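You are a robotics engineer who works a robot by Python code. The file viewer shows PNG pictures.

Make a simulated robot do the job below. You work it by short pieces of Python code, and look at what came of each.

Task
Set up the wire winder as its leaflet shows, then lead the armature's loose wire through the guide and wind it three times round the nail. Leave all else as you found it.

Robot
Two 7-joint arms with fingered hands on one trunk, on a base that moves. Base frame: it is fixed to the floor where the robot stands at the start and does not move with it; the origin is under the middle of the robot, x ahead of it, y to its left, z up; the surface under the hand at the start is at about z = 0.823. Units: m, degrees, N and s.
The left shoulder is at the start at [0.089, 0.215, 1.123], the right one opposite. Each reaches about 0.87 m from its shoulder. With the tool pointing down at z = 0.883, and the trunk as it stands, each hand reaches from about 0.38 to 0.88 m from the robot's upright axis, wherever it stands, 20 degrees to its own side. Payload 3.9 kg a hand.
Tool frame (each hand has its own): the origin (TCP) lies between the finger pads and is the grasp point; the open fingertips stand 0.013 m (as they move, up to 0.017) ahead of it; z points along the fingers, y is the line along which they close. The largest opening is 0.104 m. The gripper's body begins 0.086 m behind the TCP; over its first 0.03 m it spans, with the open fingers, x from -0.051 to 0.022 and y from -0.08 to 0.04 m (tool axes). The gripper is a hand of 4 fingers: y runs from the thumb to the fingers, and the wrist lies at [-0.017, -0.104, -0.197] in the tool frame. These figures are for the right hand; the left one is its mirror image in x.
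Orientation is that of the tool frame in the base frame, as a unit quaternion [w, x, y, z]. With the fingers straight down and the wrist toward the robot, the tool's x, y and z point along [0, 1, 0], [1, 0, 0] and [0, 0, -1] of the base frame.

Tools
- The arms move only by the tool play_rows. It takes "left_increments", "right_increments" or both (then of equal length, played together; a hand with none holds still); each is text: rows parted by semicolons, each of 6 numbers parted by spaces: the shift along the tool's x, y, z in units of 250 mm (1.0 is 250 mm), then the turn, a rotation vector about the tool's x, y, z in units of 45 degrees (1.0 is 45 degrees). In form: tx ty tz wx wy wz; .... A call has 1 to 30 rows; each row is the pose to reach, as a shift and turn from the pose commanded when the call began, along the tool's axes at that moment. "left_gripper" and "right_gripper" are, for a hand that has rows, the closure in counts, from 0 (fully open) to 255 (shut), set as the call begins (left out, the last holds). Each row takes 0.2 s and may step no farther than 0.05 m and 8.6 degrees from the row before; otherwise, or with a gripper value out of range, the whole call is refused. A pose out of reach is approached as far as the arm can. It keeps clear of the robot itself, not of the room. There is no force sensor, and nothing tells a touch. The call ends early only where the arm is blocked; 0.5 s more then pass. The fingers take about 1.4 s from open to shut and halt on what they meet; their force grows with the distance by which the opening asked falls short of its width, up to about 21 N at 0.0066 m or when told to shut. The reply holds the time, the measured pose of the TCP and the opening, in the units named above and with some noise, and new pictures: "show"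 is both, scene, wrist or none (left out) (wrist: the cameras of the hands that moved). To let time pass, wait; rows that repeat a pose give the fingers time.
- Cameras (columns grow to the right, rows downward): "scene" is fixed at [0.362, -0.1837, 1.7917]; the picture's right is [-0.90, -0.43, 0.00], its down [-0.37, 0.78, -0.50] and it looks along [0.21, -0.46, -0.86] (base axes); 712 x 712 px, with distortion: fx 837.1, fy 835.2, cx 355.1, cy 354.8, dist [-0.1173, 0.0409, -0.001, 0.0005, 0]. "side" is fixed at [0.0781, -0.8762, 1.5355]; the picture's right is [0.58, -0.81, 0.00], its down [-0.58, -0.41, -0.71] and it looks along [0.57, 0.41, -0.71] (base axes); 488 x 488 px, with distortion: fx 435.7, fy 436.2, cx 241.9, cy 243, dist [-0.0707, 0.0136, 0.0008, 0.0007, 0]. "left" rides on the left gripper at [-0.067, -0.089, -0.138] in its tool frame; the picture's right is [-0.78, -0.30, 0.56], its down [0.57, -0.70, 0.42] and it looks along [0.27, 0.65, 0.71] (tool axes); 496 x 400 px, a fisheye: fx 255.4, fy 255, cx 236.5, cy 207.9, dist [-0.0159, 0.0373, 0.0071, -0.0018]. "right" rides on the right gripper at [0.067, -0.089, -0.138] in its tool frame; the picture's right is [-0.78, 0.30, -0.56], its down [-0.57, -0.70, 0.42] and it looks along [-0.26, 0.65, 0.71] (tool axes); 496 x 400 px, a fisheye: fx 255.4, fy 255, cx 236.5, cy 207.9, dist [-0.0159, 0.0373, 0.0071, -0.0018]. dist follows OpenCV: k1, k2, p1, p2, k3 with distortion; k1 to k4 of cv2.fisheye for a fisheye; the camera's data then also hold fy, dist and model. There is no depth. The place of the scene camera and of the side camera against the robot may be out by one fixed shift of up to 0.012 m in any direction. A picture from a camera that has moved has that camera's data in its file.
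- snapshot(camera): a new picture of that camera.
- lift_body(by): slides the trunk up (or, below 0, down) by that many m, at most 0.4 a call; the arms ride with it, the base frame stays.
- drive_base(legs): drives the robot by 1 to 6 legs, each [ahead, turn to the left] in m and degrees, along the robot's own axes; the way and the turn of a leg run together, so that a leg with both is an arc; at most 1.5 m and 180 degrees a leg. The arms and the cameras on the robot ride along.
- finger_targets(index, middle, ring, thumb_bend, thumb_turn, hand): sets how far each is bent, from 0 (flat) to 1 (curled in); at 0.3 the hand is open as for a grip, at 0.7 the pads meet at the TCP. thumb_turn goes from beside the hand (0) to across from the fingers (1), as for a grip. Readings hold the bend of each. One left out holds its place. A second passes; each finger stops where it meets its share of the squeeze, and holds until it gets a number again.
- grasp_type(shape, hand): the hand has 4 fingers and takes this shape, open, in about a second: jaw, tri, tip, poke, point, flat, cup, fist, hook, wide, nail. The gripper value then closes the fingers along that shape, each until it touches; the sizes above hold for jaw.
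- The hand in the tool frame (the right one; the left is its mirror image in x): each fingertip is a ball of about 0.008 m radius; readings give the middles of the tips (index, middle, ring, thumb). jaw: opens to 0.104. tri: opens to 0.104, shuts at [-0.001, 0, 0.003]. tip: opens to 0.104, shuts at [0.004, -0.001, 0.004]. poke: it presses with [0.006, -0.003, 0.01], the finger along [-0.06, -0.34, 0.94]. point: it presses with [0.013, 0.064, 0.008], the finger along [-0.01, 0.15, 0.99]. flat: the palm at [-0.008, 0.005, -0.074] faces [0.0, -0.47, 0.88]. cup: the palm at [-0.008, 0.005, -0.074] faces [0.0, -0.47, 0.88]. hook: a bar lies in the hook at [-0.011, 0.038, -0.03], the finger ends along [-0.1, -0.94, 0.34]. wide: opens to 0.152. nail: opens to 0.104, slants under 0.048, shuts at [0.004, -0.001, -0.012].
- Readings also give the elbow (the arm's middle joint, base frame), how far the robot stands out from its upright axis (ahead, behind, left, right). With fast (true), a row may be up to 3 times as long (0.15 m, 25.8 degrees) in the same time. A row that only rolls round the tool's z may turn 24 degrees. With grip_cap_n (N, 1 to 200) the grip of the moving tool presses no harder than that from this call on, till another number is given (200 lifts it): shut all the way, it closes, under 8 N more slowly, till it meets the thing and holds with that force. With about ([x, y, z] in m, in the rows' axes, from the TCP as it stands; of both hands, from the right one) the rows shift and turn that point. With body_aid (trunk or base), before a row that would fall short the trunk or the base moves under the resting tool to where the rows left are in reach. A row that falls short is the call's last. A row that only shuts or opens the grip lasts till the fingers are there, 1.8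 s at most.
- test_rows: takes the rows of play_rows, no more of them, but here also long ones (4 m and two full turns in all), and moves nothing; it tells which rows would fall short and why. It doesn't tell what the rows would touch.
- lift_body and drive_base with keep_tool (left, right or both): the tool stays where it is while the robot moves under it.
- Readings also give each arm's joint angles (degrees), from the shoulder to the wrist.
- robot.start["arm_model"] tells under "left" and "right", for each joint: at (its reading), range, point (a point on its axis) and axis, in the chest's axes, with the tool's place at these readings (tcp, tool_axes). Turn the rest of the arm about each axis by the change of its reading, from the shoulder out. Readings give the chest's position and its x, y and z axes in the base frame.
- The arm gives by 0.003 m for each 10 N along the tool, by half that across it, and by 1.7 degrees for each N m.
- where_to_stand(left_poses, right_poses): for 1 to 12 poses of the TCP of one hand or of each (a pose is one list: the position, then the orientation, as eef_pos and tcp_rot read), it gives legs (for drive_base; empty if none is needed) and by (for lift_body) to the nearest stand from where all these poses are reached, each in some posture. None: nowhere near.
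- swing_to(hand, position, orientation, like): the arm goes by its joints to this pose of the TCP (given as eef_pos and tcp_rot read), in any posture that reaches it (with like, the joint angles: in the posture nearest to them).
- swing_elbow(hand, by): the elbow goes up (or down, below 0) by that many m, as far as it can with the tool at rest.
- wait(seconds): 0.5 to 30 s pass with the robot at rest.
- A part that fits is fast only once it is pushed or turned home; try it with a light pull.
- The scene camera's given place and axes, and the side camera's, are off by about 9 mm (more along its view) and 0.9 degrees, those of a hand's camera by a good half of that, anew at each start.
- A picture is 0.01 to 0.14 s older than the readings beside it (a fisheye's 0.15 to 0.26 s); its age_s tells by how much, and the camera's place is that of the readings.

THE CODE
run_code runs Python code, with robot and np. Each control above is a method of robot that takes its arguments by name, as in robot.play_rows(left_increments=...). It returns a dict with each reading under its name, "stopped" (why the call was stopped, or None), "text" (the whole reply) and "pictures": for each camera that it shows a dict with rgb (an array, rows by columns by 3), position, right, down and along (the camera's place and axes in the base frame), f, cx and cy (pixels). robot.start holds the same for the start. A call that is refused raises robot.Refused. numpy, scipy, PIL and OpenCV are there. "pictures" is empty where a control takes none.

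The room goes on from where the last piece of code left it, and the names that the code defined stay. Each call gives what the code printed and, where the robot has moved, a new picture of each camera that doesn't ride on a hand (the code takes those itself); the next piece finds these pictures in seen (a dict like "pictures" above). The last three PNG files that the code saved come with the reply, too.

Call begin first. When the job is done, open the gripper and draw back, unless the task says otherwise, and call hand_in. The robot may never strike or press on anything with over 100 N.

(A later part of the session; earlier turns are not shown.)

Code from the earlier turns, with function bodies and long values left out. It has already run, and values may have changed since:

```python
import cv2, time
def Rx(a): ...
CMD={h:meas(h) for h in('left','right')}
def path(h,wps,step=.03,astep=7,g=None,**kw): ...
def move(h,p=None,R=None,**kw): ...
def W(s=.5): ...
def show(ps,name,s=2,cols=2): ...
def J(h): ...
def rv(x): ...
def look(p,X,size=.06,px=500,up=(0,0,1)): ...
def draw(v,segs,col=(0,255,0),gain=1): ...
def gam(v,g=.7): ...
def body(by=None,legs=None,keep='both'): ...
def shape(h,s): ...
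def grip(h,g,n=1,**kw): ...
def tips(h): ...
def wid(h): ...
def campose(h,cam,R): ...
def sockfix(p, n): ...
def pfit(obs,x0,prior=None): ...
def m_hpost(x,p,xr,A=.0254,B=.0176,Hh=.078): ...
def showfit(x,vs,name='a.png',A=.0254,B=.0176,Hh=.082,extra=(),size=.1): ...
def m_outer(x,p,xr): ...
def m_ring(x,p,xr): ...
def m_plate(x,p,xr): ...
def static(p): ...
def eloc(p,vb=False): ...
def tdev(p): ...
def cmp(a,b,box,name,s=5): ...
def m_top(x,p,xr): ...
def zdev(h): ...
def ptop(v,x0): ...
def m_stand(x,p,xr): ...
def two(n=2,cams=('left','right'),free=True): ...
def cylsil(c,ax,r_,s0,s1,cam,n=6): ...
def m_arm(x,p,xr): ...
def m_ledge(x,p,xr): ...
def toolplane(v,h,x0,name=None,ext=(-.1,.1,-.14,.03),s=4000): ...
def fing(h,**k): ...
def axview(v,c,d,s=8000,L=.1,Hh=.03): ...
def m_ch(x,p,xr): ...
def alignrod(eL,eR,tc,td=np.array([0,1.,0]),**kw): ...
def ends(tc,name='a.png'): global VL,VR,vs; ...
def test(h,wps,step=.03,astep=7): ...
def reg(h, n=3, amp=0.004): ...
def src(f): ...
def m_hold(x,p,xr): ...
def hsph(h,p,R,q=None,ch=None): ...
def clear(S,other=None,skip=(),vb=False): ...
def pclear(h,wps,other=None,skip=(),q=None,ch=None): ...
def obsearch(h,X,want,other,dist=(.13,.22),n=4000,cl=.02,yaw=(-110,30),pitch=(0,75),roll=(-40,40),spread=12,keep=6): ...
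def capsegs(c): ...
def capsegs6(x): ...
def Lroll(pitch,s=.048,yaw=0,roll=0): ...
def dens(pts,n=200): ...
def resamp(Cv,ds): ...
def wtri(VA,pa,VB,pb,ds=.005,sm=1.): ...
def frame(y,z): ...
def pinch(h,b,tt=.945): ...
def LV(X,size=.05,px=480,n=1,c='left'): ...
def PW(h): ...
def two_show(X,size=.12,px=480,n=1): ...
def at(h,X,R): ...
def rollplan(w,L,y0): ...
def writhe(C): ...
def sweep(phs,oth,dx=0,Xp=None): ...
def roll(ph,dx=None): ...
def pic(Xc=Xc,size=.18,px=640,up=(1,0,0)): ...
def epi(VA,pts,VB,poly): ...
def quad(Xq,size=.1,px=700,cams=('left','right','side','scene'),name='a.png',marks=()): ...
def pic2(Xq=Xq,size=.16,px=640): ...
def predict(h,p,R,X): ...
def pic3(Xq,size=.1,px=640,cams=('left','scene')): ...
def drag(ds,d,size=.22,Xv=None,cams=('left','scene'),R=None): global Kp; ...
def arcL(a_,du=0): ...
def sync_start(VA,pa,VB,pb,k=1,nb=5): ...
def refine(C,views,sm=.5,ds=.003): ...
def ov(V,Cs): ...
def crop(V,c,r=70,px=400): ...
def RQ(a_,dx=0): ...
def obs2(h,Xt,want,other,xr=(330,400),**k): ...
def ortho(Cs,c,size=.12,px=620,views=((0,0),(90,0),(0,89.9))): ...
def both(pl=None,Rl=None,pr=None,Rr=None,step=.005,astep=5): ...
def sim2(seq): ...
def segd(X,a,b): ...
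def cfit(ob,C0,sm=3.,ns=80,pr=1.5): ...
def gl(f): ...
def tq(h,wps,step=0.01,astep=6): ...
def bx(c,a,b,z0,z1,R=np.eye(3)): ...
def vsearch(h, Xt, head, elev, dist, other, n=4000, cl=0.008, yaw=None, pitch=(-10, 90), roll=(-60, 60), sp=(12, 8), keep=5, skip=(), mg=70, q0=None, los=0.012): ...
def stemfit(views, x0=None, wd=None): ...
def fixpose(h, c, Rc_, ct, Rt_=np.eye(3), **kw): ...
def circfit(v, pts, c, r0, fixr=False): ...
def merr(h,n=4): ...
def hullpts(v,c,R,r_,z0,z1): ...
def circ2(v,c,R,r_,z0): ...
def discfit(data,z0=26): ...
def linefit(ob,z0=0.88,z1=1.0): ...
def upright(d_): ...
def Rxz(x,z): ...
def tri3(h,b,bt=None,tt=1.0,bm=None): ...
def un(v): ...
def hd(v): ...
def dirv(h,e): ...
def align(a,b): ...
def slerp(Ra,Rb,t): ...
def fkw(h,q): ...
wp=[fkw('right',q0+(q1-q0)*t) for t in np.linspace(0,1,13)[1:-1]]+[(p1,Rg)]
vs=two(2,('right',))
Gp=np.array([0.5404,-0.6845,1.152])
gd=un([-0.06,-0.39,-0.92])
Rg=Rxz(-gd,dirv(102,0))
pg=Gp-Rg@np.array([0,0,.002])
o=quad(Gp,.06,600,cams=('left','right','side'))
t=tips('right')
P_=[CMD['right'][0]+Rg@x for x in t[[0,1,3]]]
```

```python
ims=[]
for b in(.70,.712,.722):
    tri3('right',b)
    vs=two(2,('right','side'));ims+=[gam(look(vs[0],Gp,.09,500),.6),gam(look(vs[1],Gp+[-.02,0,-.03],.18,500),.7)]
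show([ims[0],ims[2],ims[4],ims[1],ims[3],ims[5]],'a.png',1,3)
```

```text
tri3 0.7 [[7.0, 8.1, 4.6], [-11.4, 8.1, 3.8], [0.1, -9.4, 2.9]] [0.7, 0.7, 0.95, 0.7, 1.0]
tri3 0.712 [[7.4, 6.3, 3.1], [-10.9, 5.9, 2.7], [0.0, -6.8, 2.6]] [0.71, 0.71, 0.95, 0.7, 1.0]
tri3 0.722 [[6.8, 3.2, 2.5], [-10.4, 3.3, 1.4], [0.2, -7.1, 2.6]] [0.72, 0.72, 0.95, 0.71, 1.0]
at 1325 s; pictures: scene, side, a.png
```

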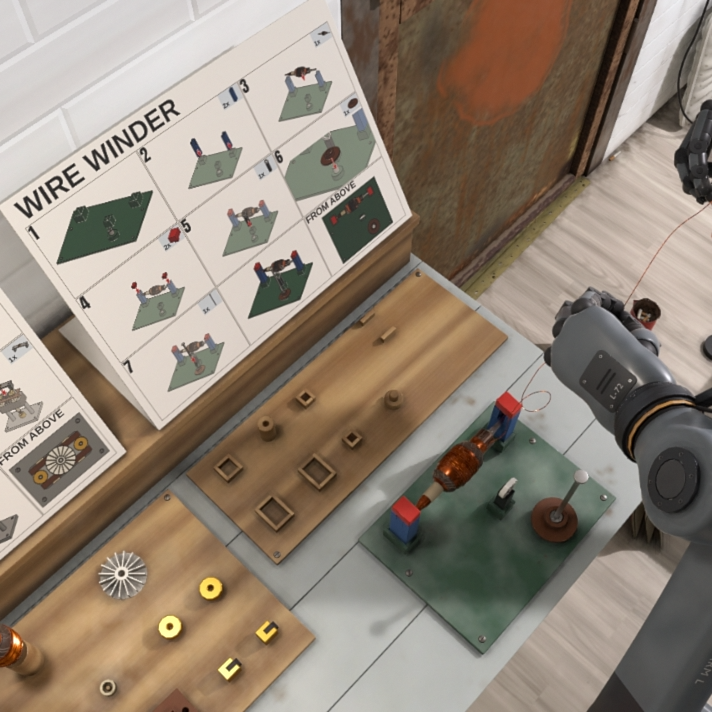

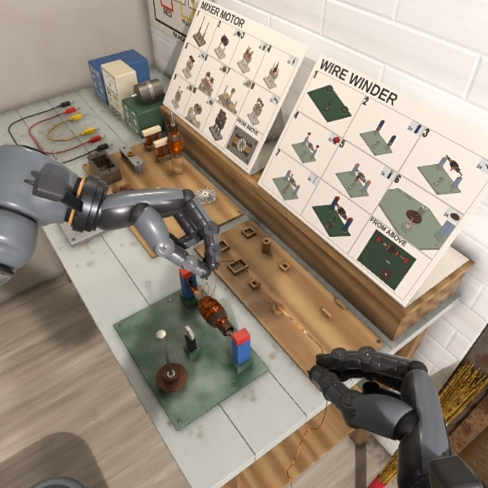

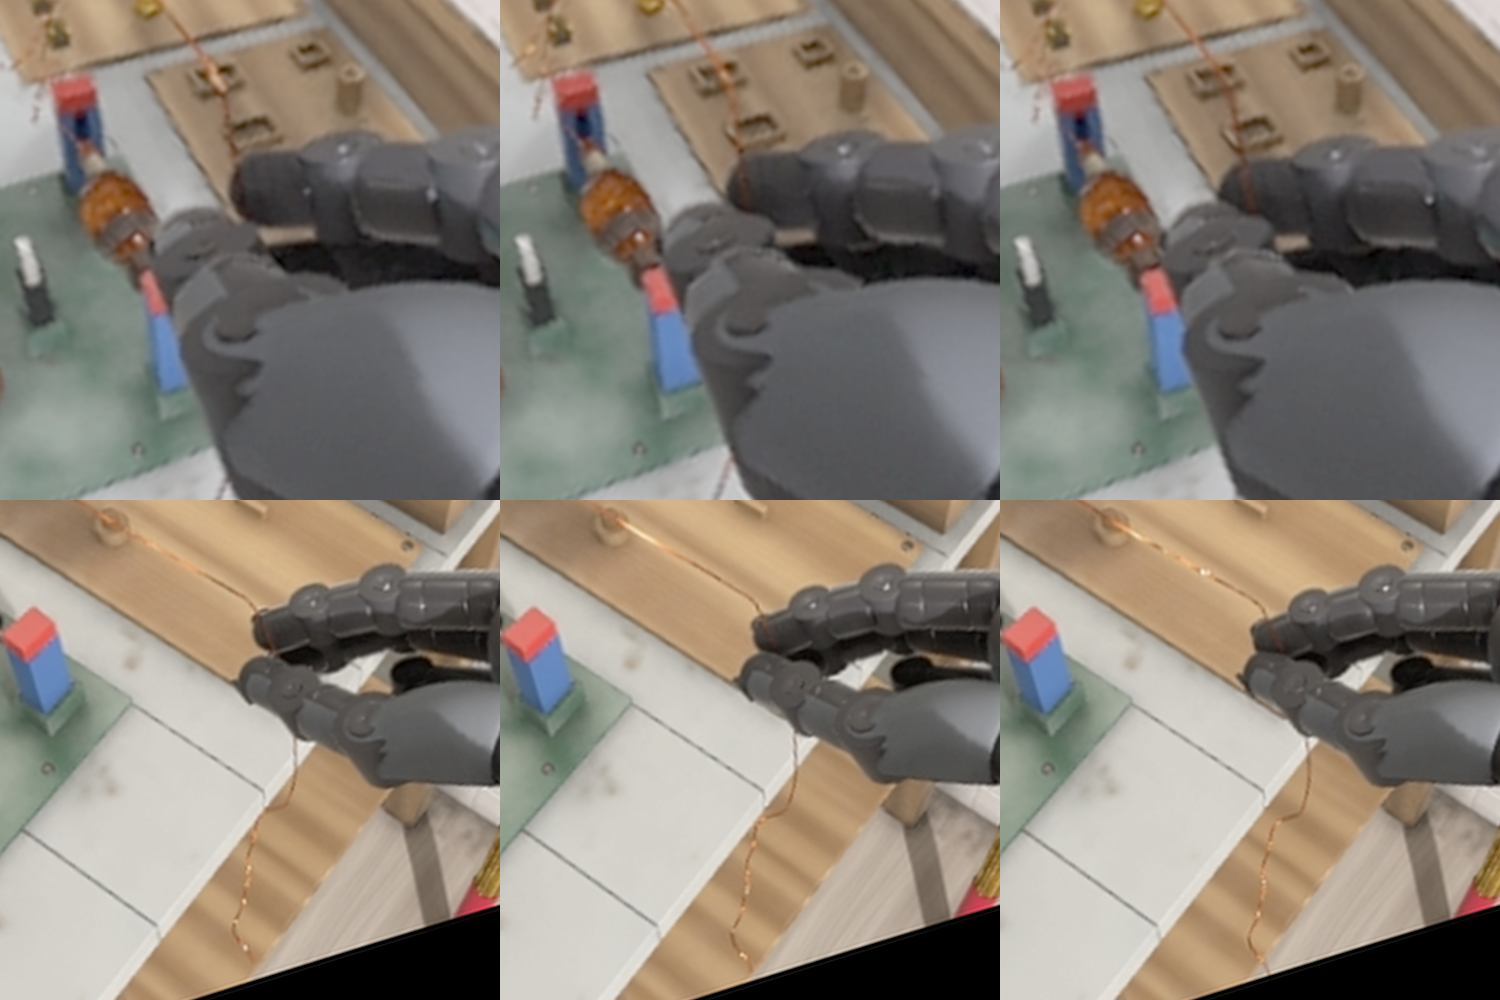

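```python
def rawc(c='right',box=(200,230,400,400),s=4,n=2,g=.7):
    v=two(n,(c,))[0];im=gam(v,g)['rgb'][box[1]:box[3],box[0]:box[2]];return dict(rgb=cv2.resize(np.ascontiguousarray(im),None,fx=s,fy=s,interpolation=cv2.INTER_CUBIC))
ims=[rawc()]
p0,R0_=CMD['right']
move('right',p0+np.array([0,0.005,0.02]),step=.005);W(.7);ims.append(rawc())
move('right',p0+np.array([0,0.015,0.0]),Rx(12)@R0_,step=.005);W(.7);ims.append(rawc())
move('right',p0,R0_,step=.005);W(.7);ims.append(rawc())
show(ims,'a.png',1,2)
```

```text
at 1331 s; pictures: scene, side, a.png
```

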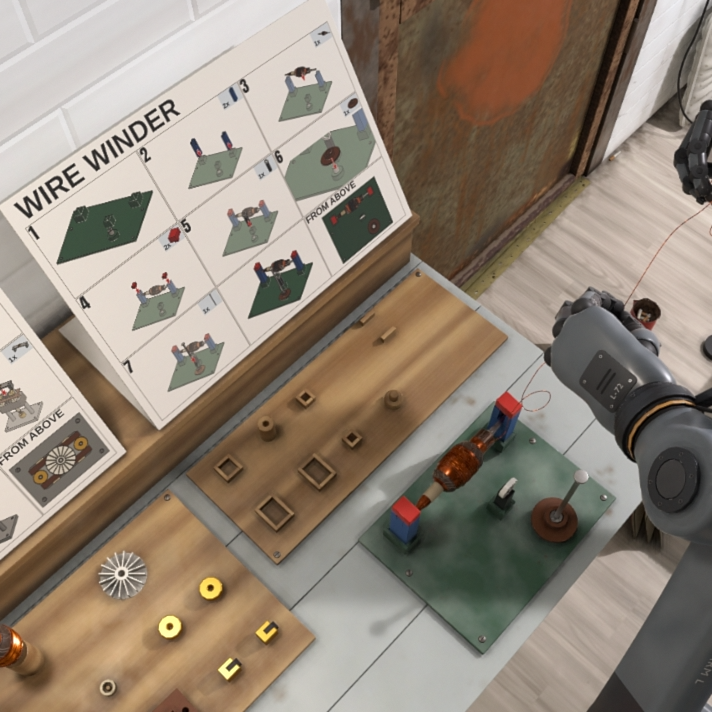

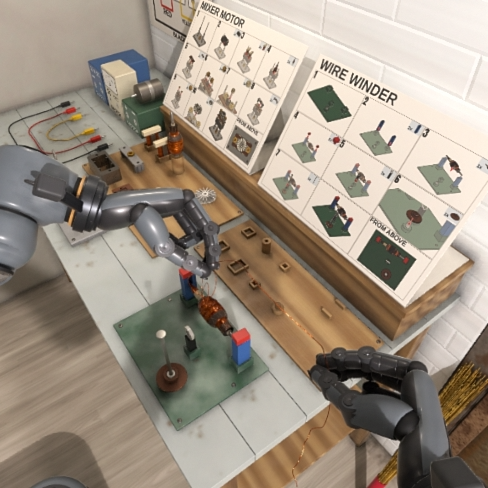

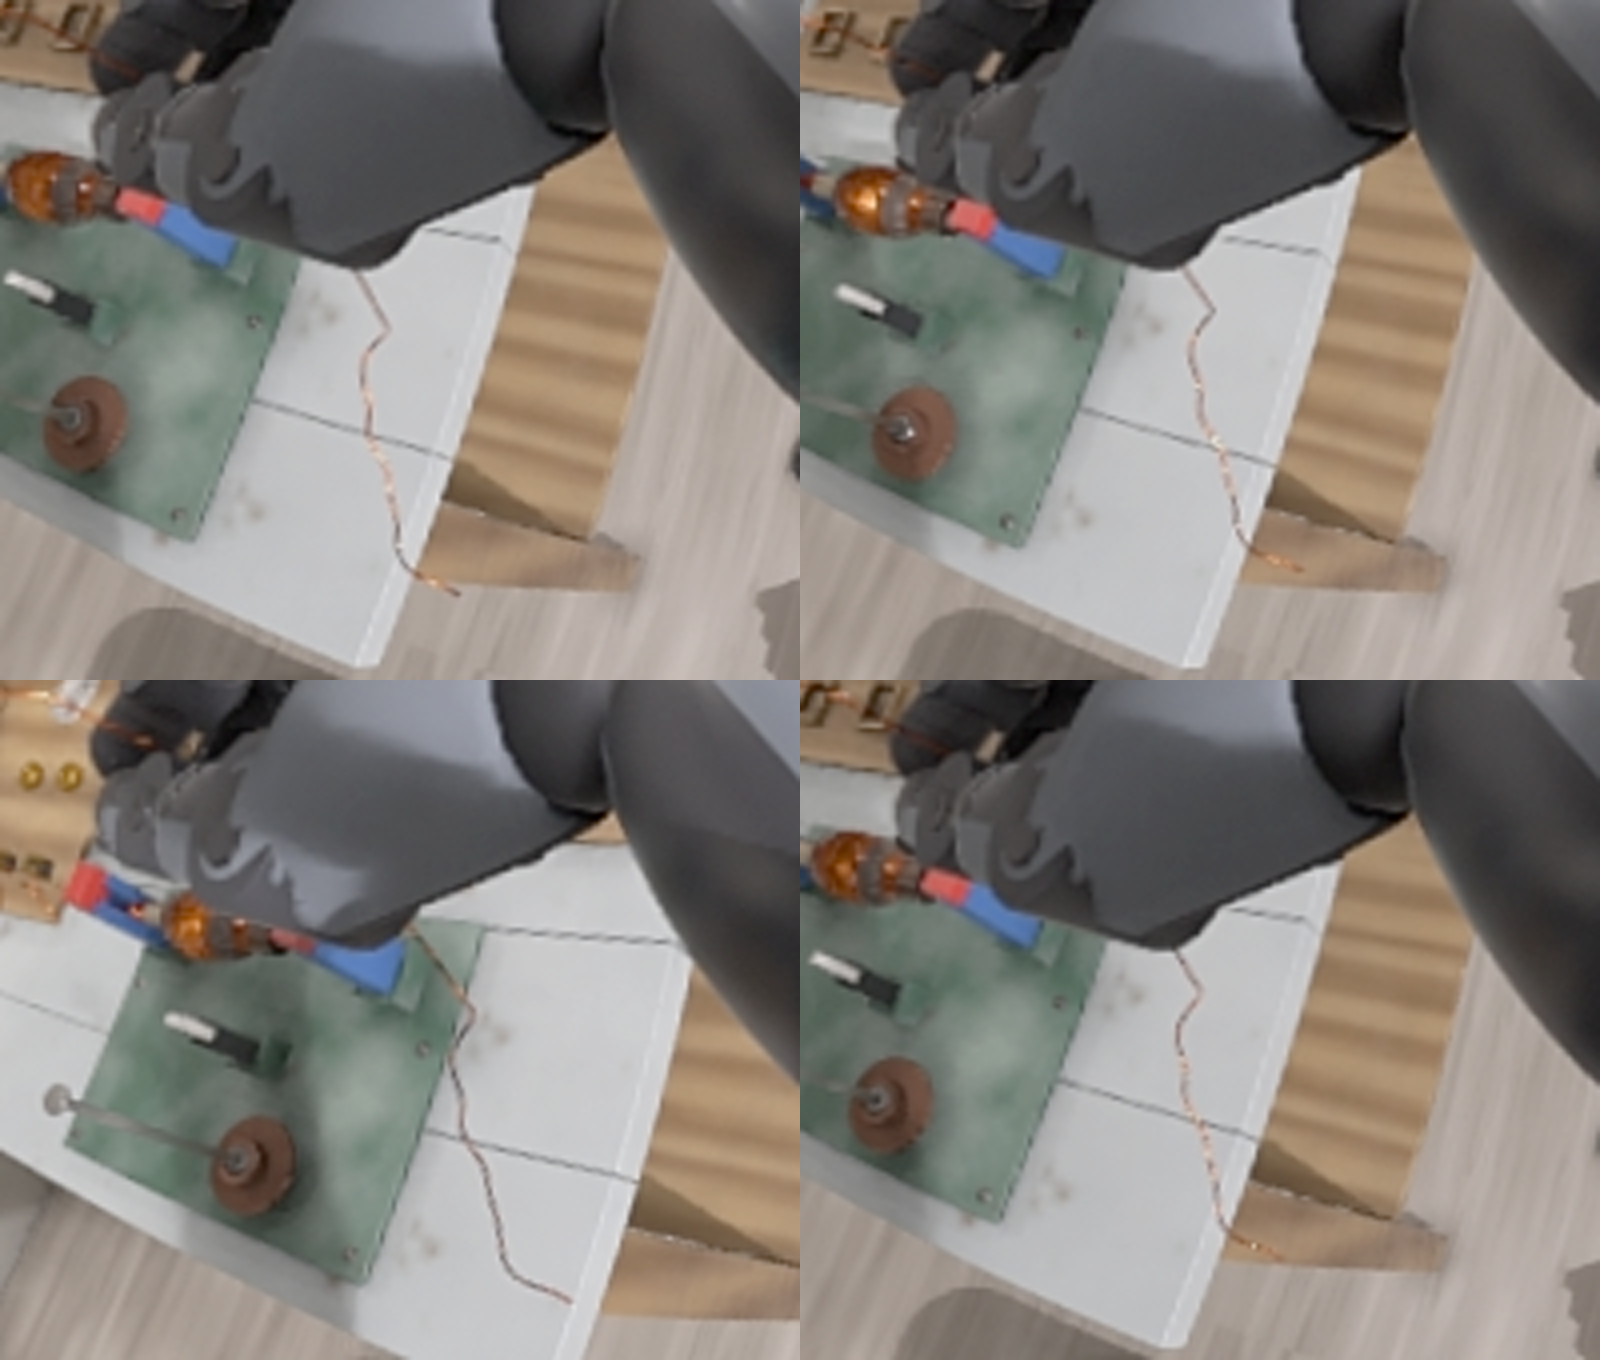

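```python
tri3('right',.68);W(.5)
move('right',pg-0.002*Rg[:,2],Rg,step=.005)
ims=[]
for b in(.695,.705,.712,.718):
    tri3('right',b)
    vs=two(2,('right','side'));ims+=[gam(look(vs[0],Gp,.06,450),.55),gam(look(vs[1],Gp+[-.01,0,-.015],.12,450),.7)]
show(ims[::2]+ims[1::2],'a.png',1,4)
```

```text
tri3 0.68 [[8.3, 10.1, 3.0], [-11.7, 9.7, 3.9], [0.4, -11.2, 2.6]] [0.68, 0.68, 0.95, 0.68, 1.0]
tri3 0.695 [[8.2, 8.8, 4.4], [-11.3, 9.8, 3.8], [-0.1, -10.0, 3.6]] [0.69, 0.69, 0.95, 0.69, 1.0]
tri3 0.705 [[6.5, 7.5, 4.0], [-11.0, 8.2, 4.5], [0.2, -9.1, 2.4]] [0.7, 0.7, 0.95, 0.69, 1.0]
tri3 0.712 [[7.0, 6.2, 3.2], [-11.1, 6.7, 3.5], [1.3, -7.4, 2.4]] [0.71, 0.71, 0.95, 0.71, 1.0]
tri3 0.718 [[7.0, 6.2, 3.2], [-11.1, 6.7, 3.5], [1.3, -7.4, 2.4]] [0.71, 0.71, 0.95, 0.71, 1.0]
at 1337 s; pictures: scene, side, a.png
```

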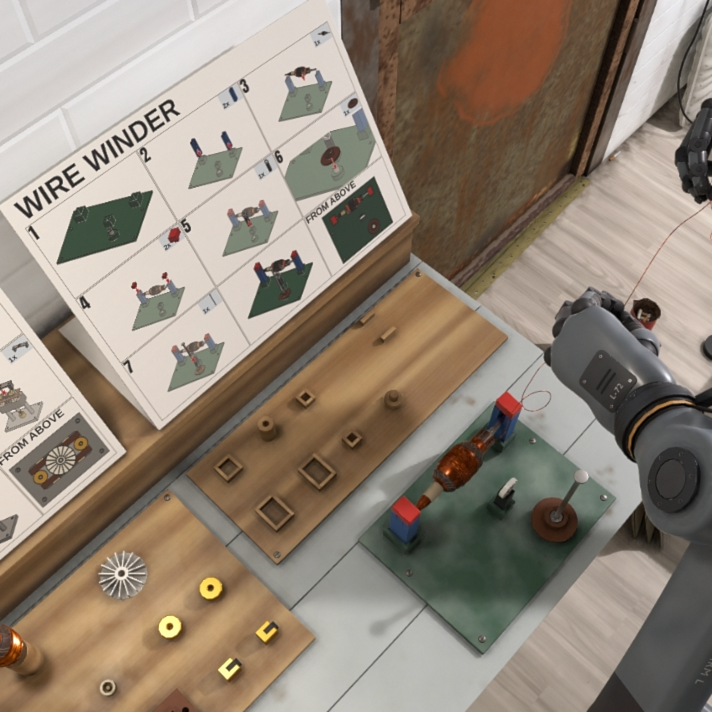

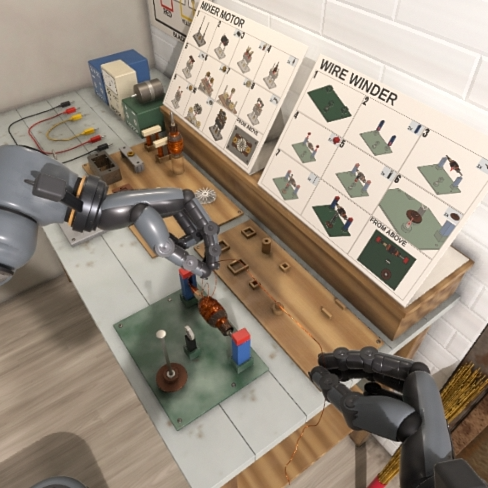

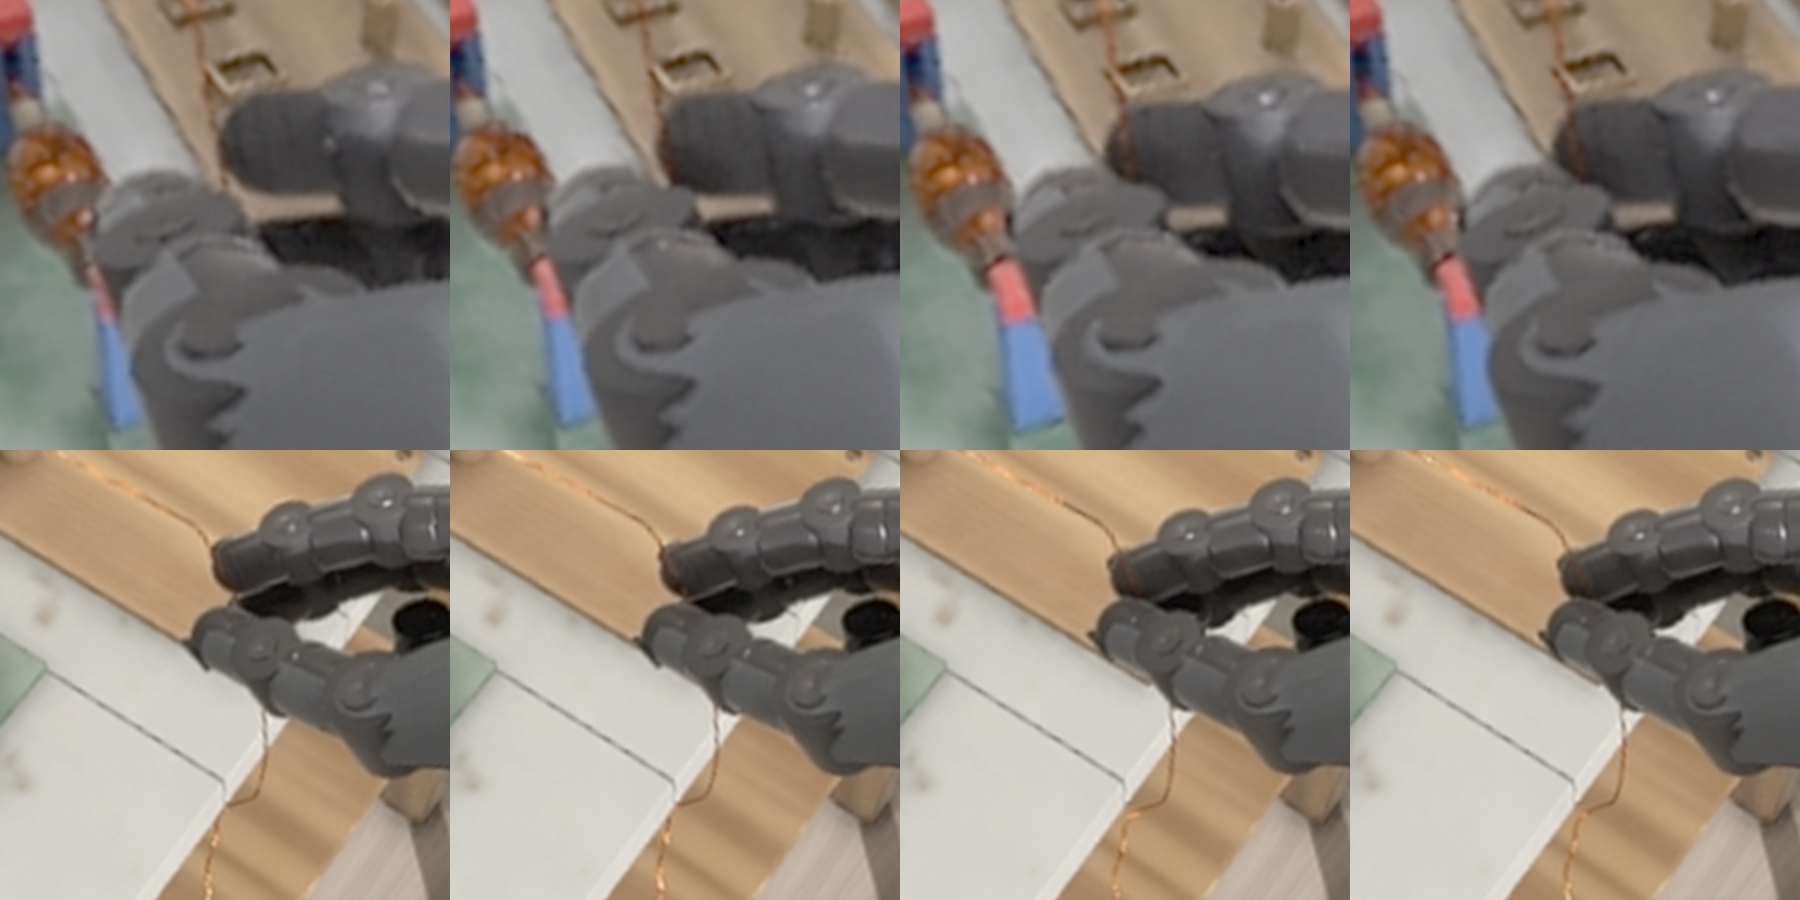

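```python
def tilt_test(h='right',a=10,box=(200,230,400,400)):
    ims=[rawc(h,box,3)];p0,R0_=CMD[h]
    for M in(rv(R0_[:,1]*np.radians(a)),rv(R0_[:,1]*np.radians(-a)),rv(R0_[:,2]*np.radians(a)),rv(R0_[:,2]*np.radians(-a)),np.eye(3)):
        move(h,p0,M@R0_,step=.005);W(.5);ims.append(rawc(h,box,3))
    show(ims,'a.png',1,3)
tilt_test()
```

```text
at 1344 s; pictures: scene, side, a.png
```

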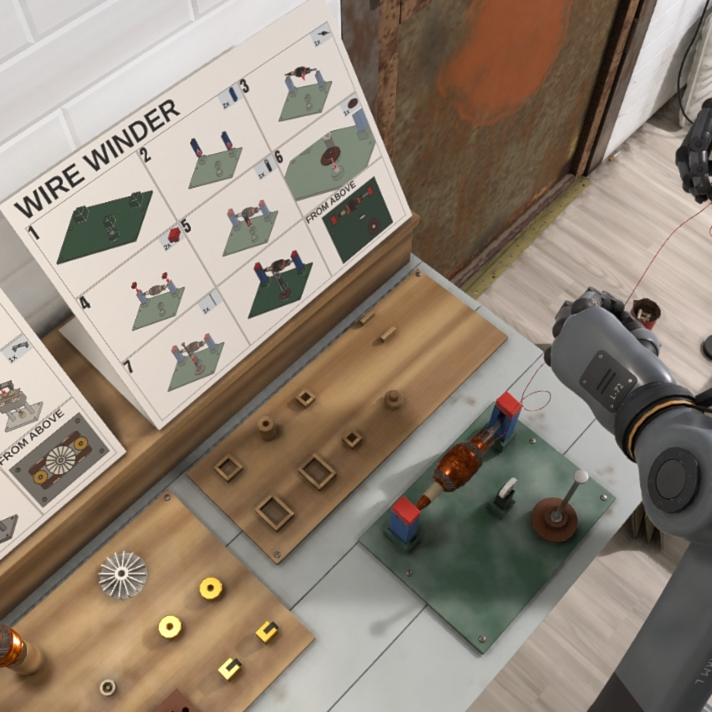

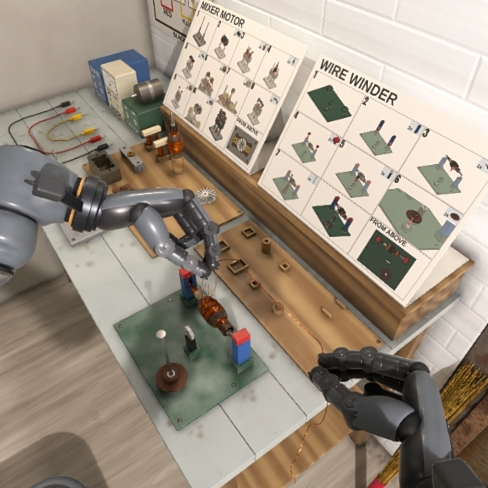

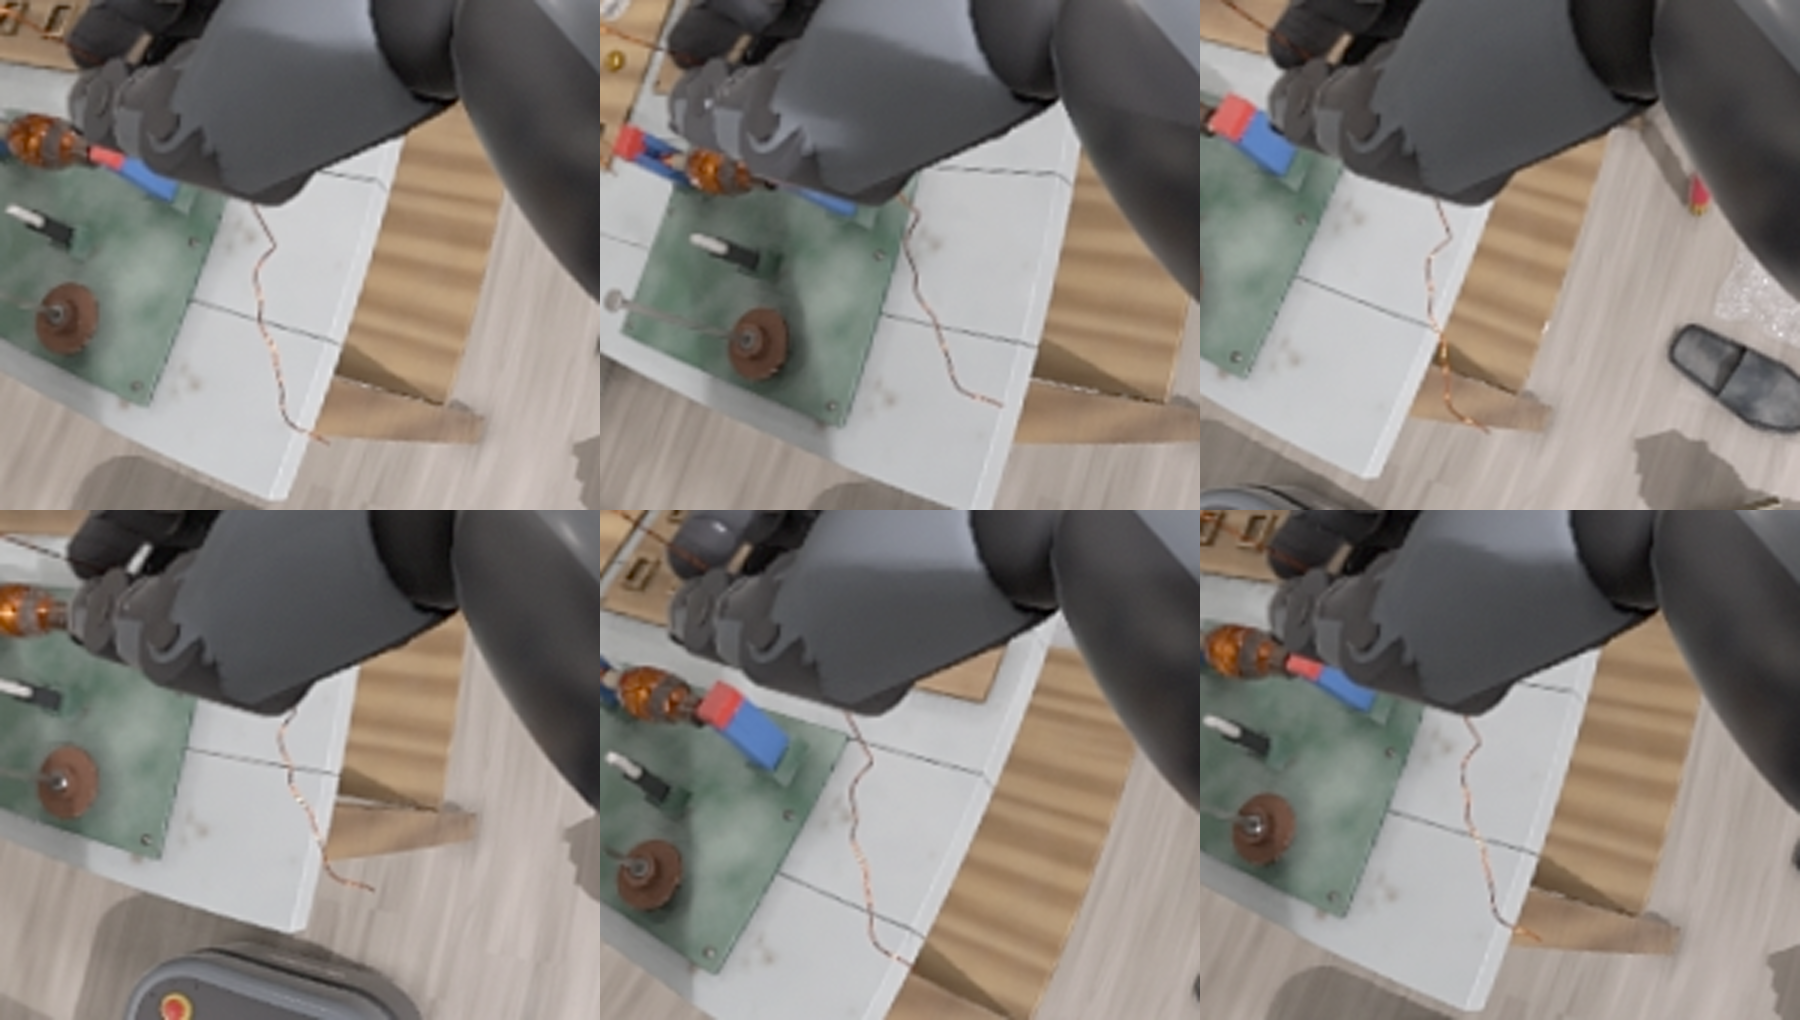

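```python
tri3('right',.68);W(.5)
move('right',pg-0.004*Rg[:,2],Rg,step=.005)
ims=[]
for b in(.70,.712,.724):
    tri3('right',b)
    vs=two(2,('right','side','left'));ims+=[gam(look(vs[0],Gp,.06,500),.55),gam(look(vs[1],Gp+[-.01,0,-.015],.12,500),.7),gam(look(vs[2],Gp+[0,0,-.015],.12,500),.6)]
show(ims[::3]+ims[1::3]+ims[2::3],'a.png',1,3)
```

```text
tri3 0.68 [[8.4, 10.4, 3.4], [-10.6, 11.5, 5.3], [-0.7, -10.8, 2.5]] [0.68, 0.68, 0.95, 0.69, 1.0]
tri3 0.7 [[7.1, 8.4, 4.2], [-10.6, 8.4, 4.2], [-0.2, -9.2, 3.1]] [0.7, 0.7, 0.95, 0.7, 1.0]
tri3 0.712 [[7.3, 6.2, 3.4], [-10.9, 5.9, 2.7], [0.3, -8.1, 3.2]] [0.71, 0.71, 0.95, 0.7, 1.0]
tri3 0.724 [[6.7, 3.6, 2.3], [-11.2, 4.2, 1.5], [-0.1, -7.3, 1.5]] [0.71, 0.72, 0.95, 0.71, 1.0]
at 1349 s; pictures: scene, side, a.png
```

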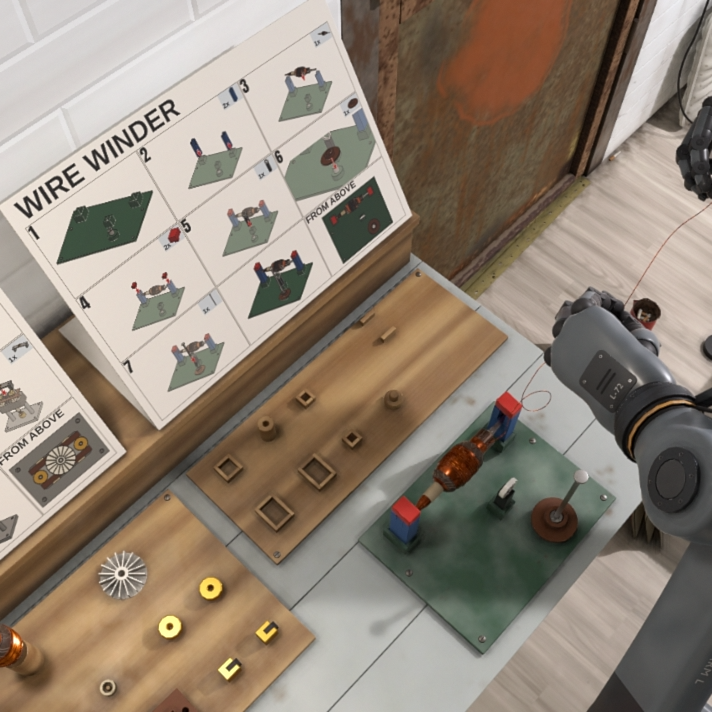

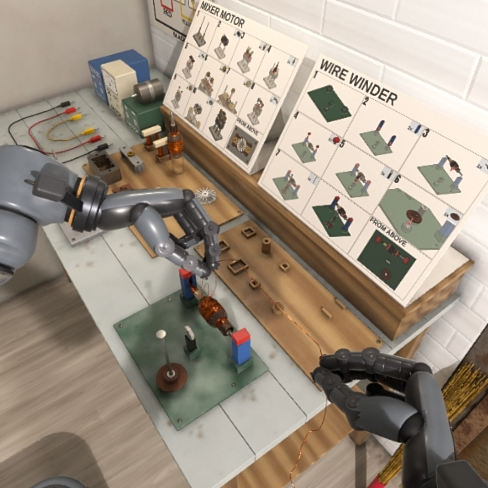

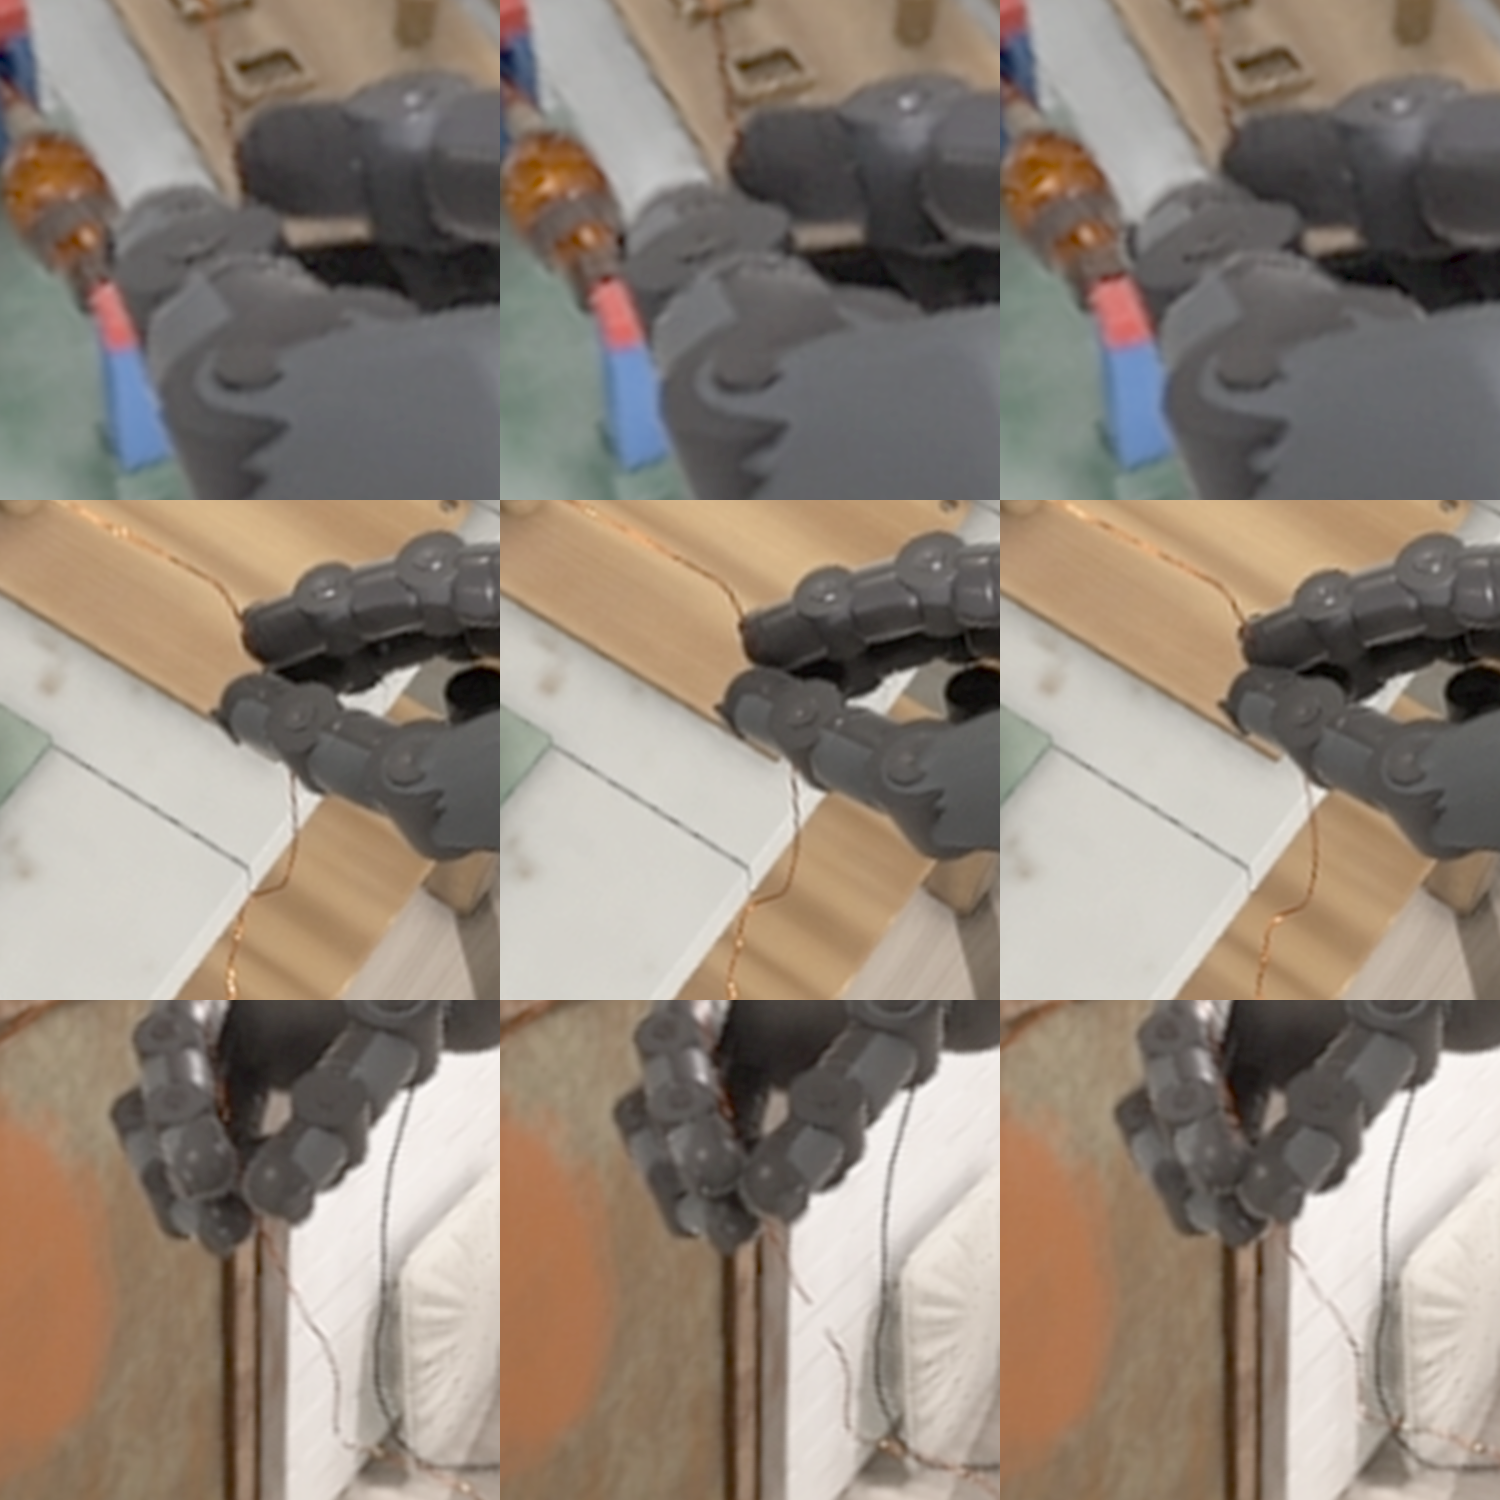

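```python
tilt_test(a=8)
```

```text
at 1356 s; pictures: scene, side, a.png
```

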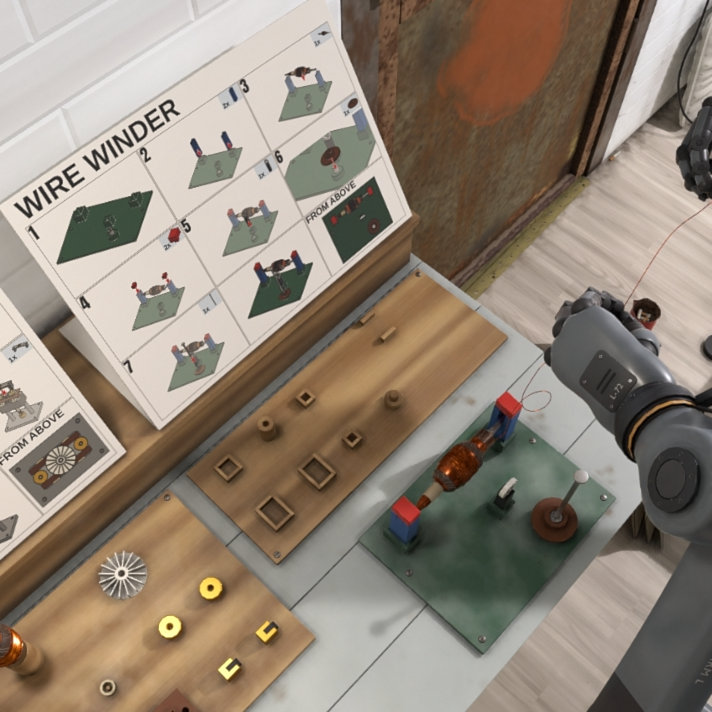

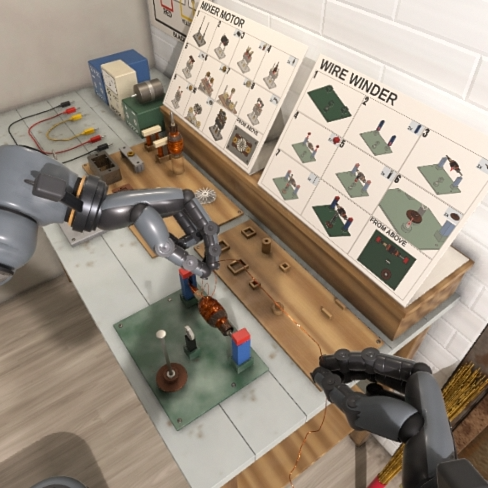

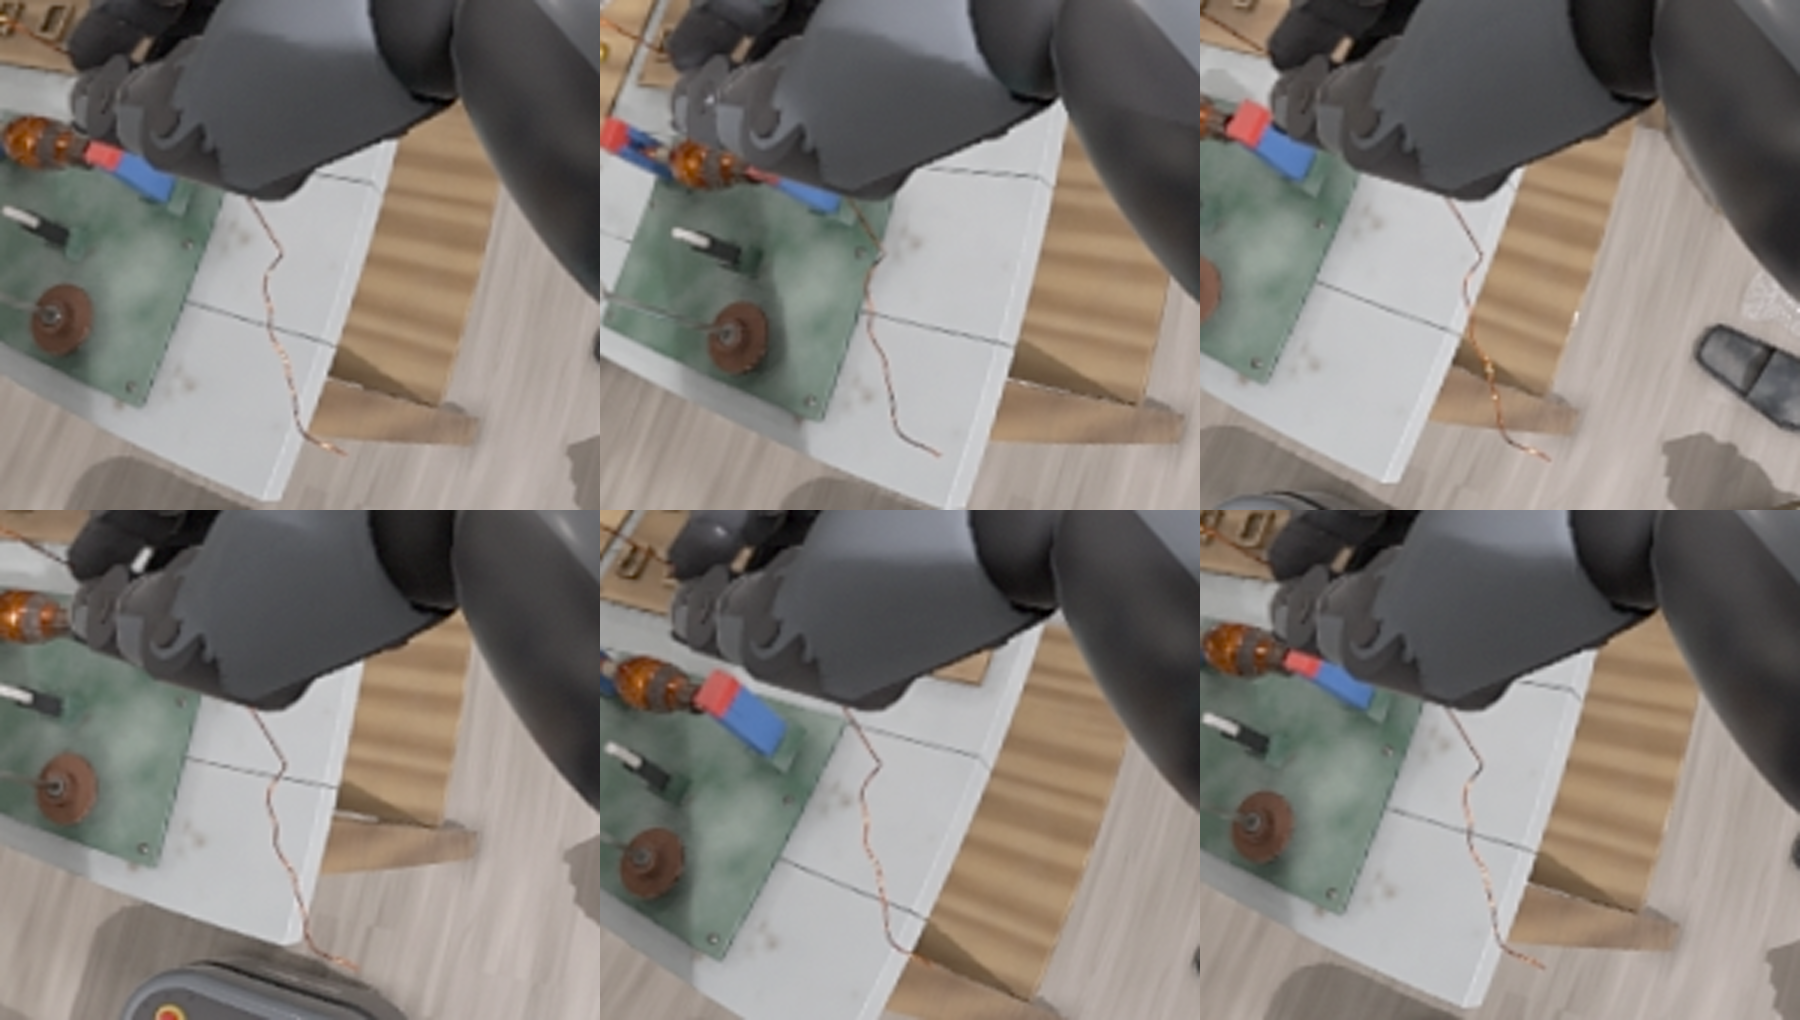

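```python
vs=two(4,('left','right','side'))
Xc=(0.505,-0.705,1.085)
A=gam(look(vs[2],Xc,.13,700),.8);B=gam(look(vs[0],Xc,.13,700),.9);C=gam(look(vs[1],Xc,.13,700),.8)
show([A,B,C],'a.png',1,3)
```

```text
at 1356 s; pictures: none, as the robot has not moved
```

```python
import os
print(os.getcwd(),os.path.getsize('a.png'))
show([A,B,C],'b.png',1,2)
```

```text
/workdir/runs/start0 932221
at 1356 s; pictures: b.png
```

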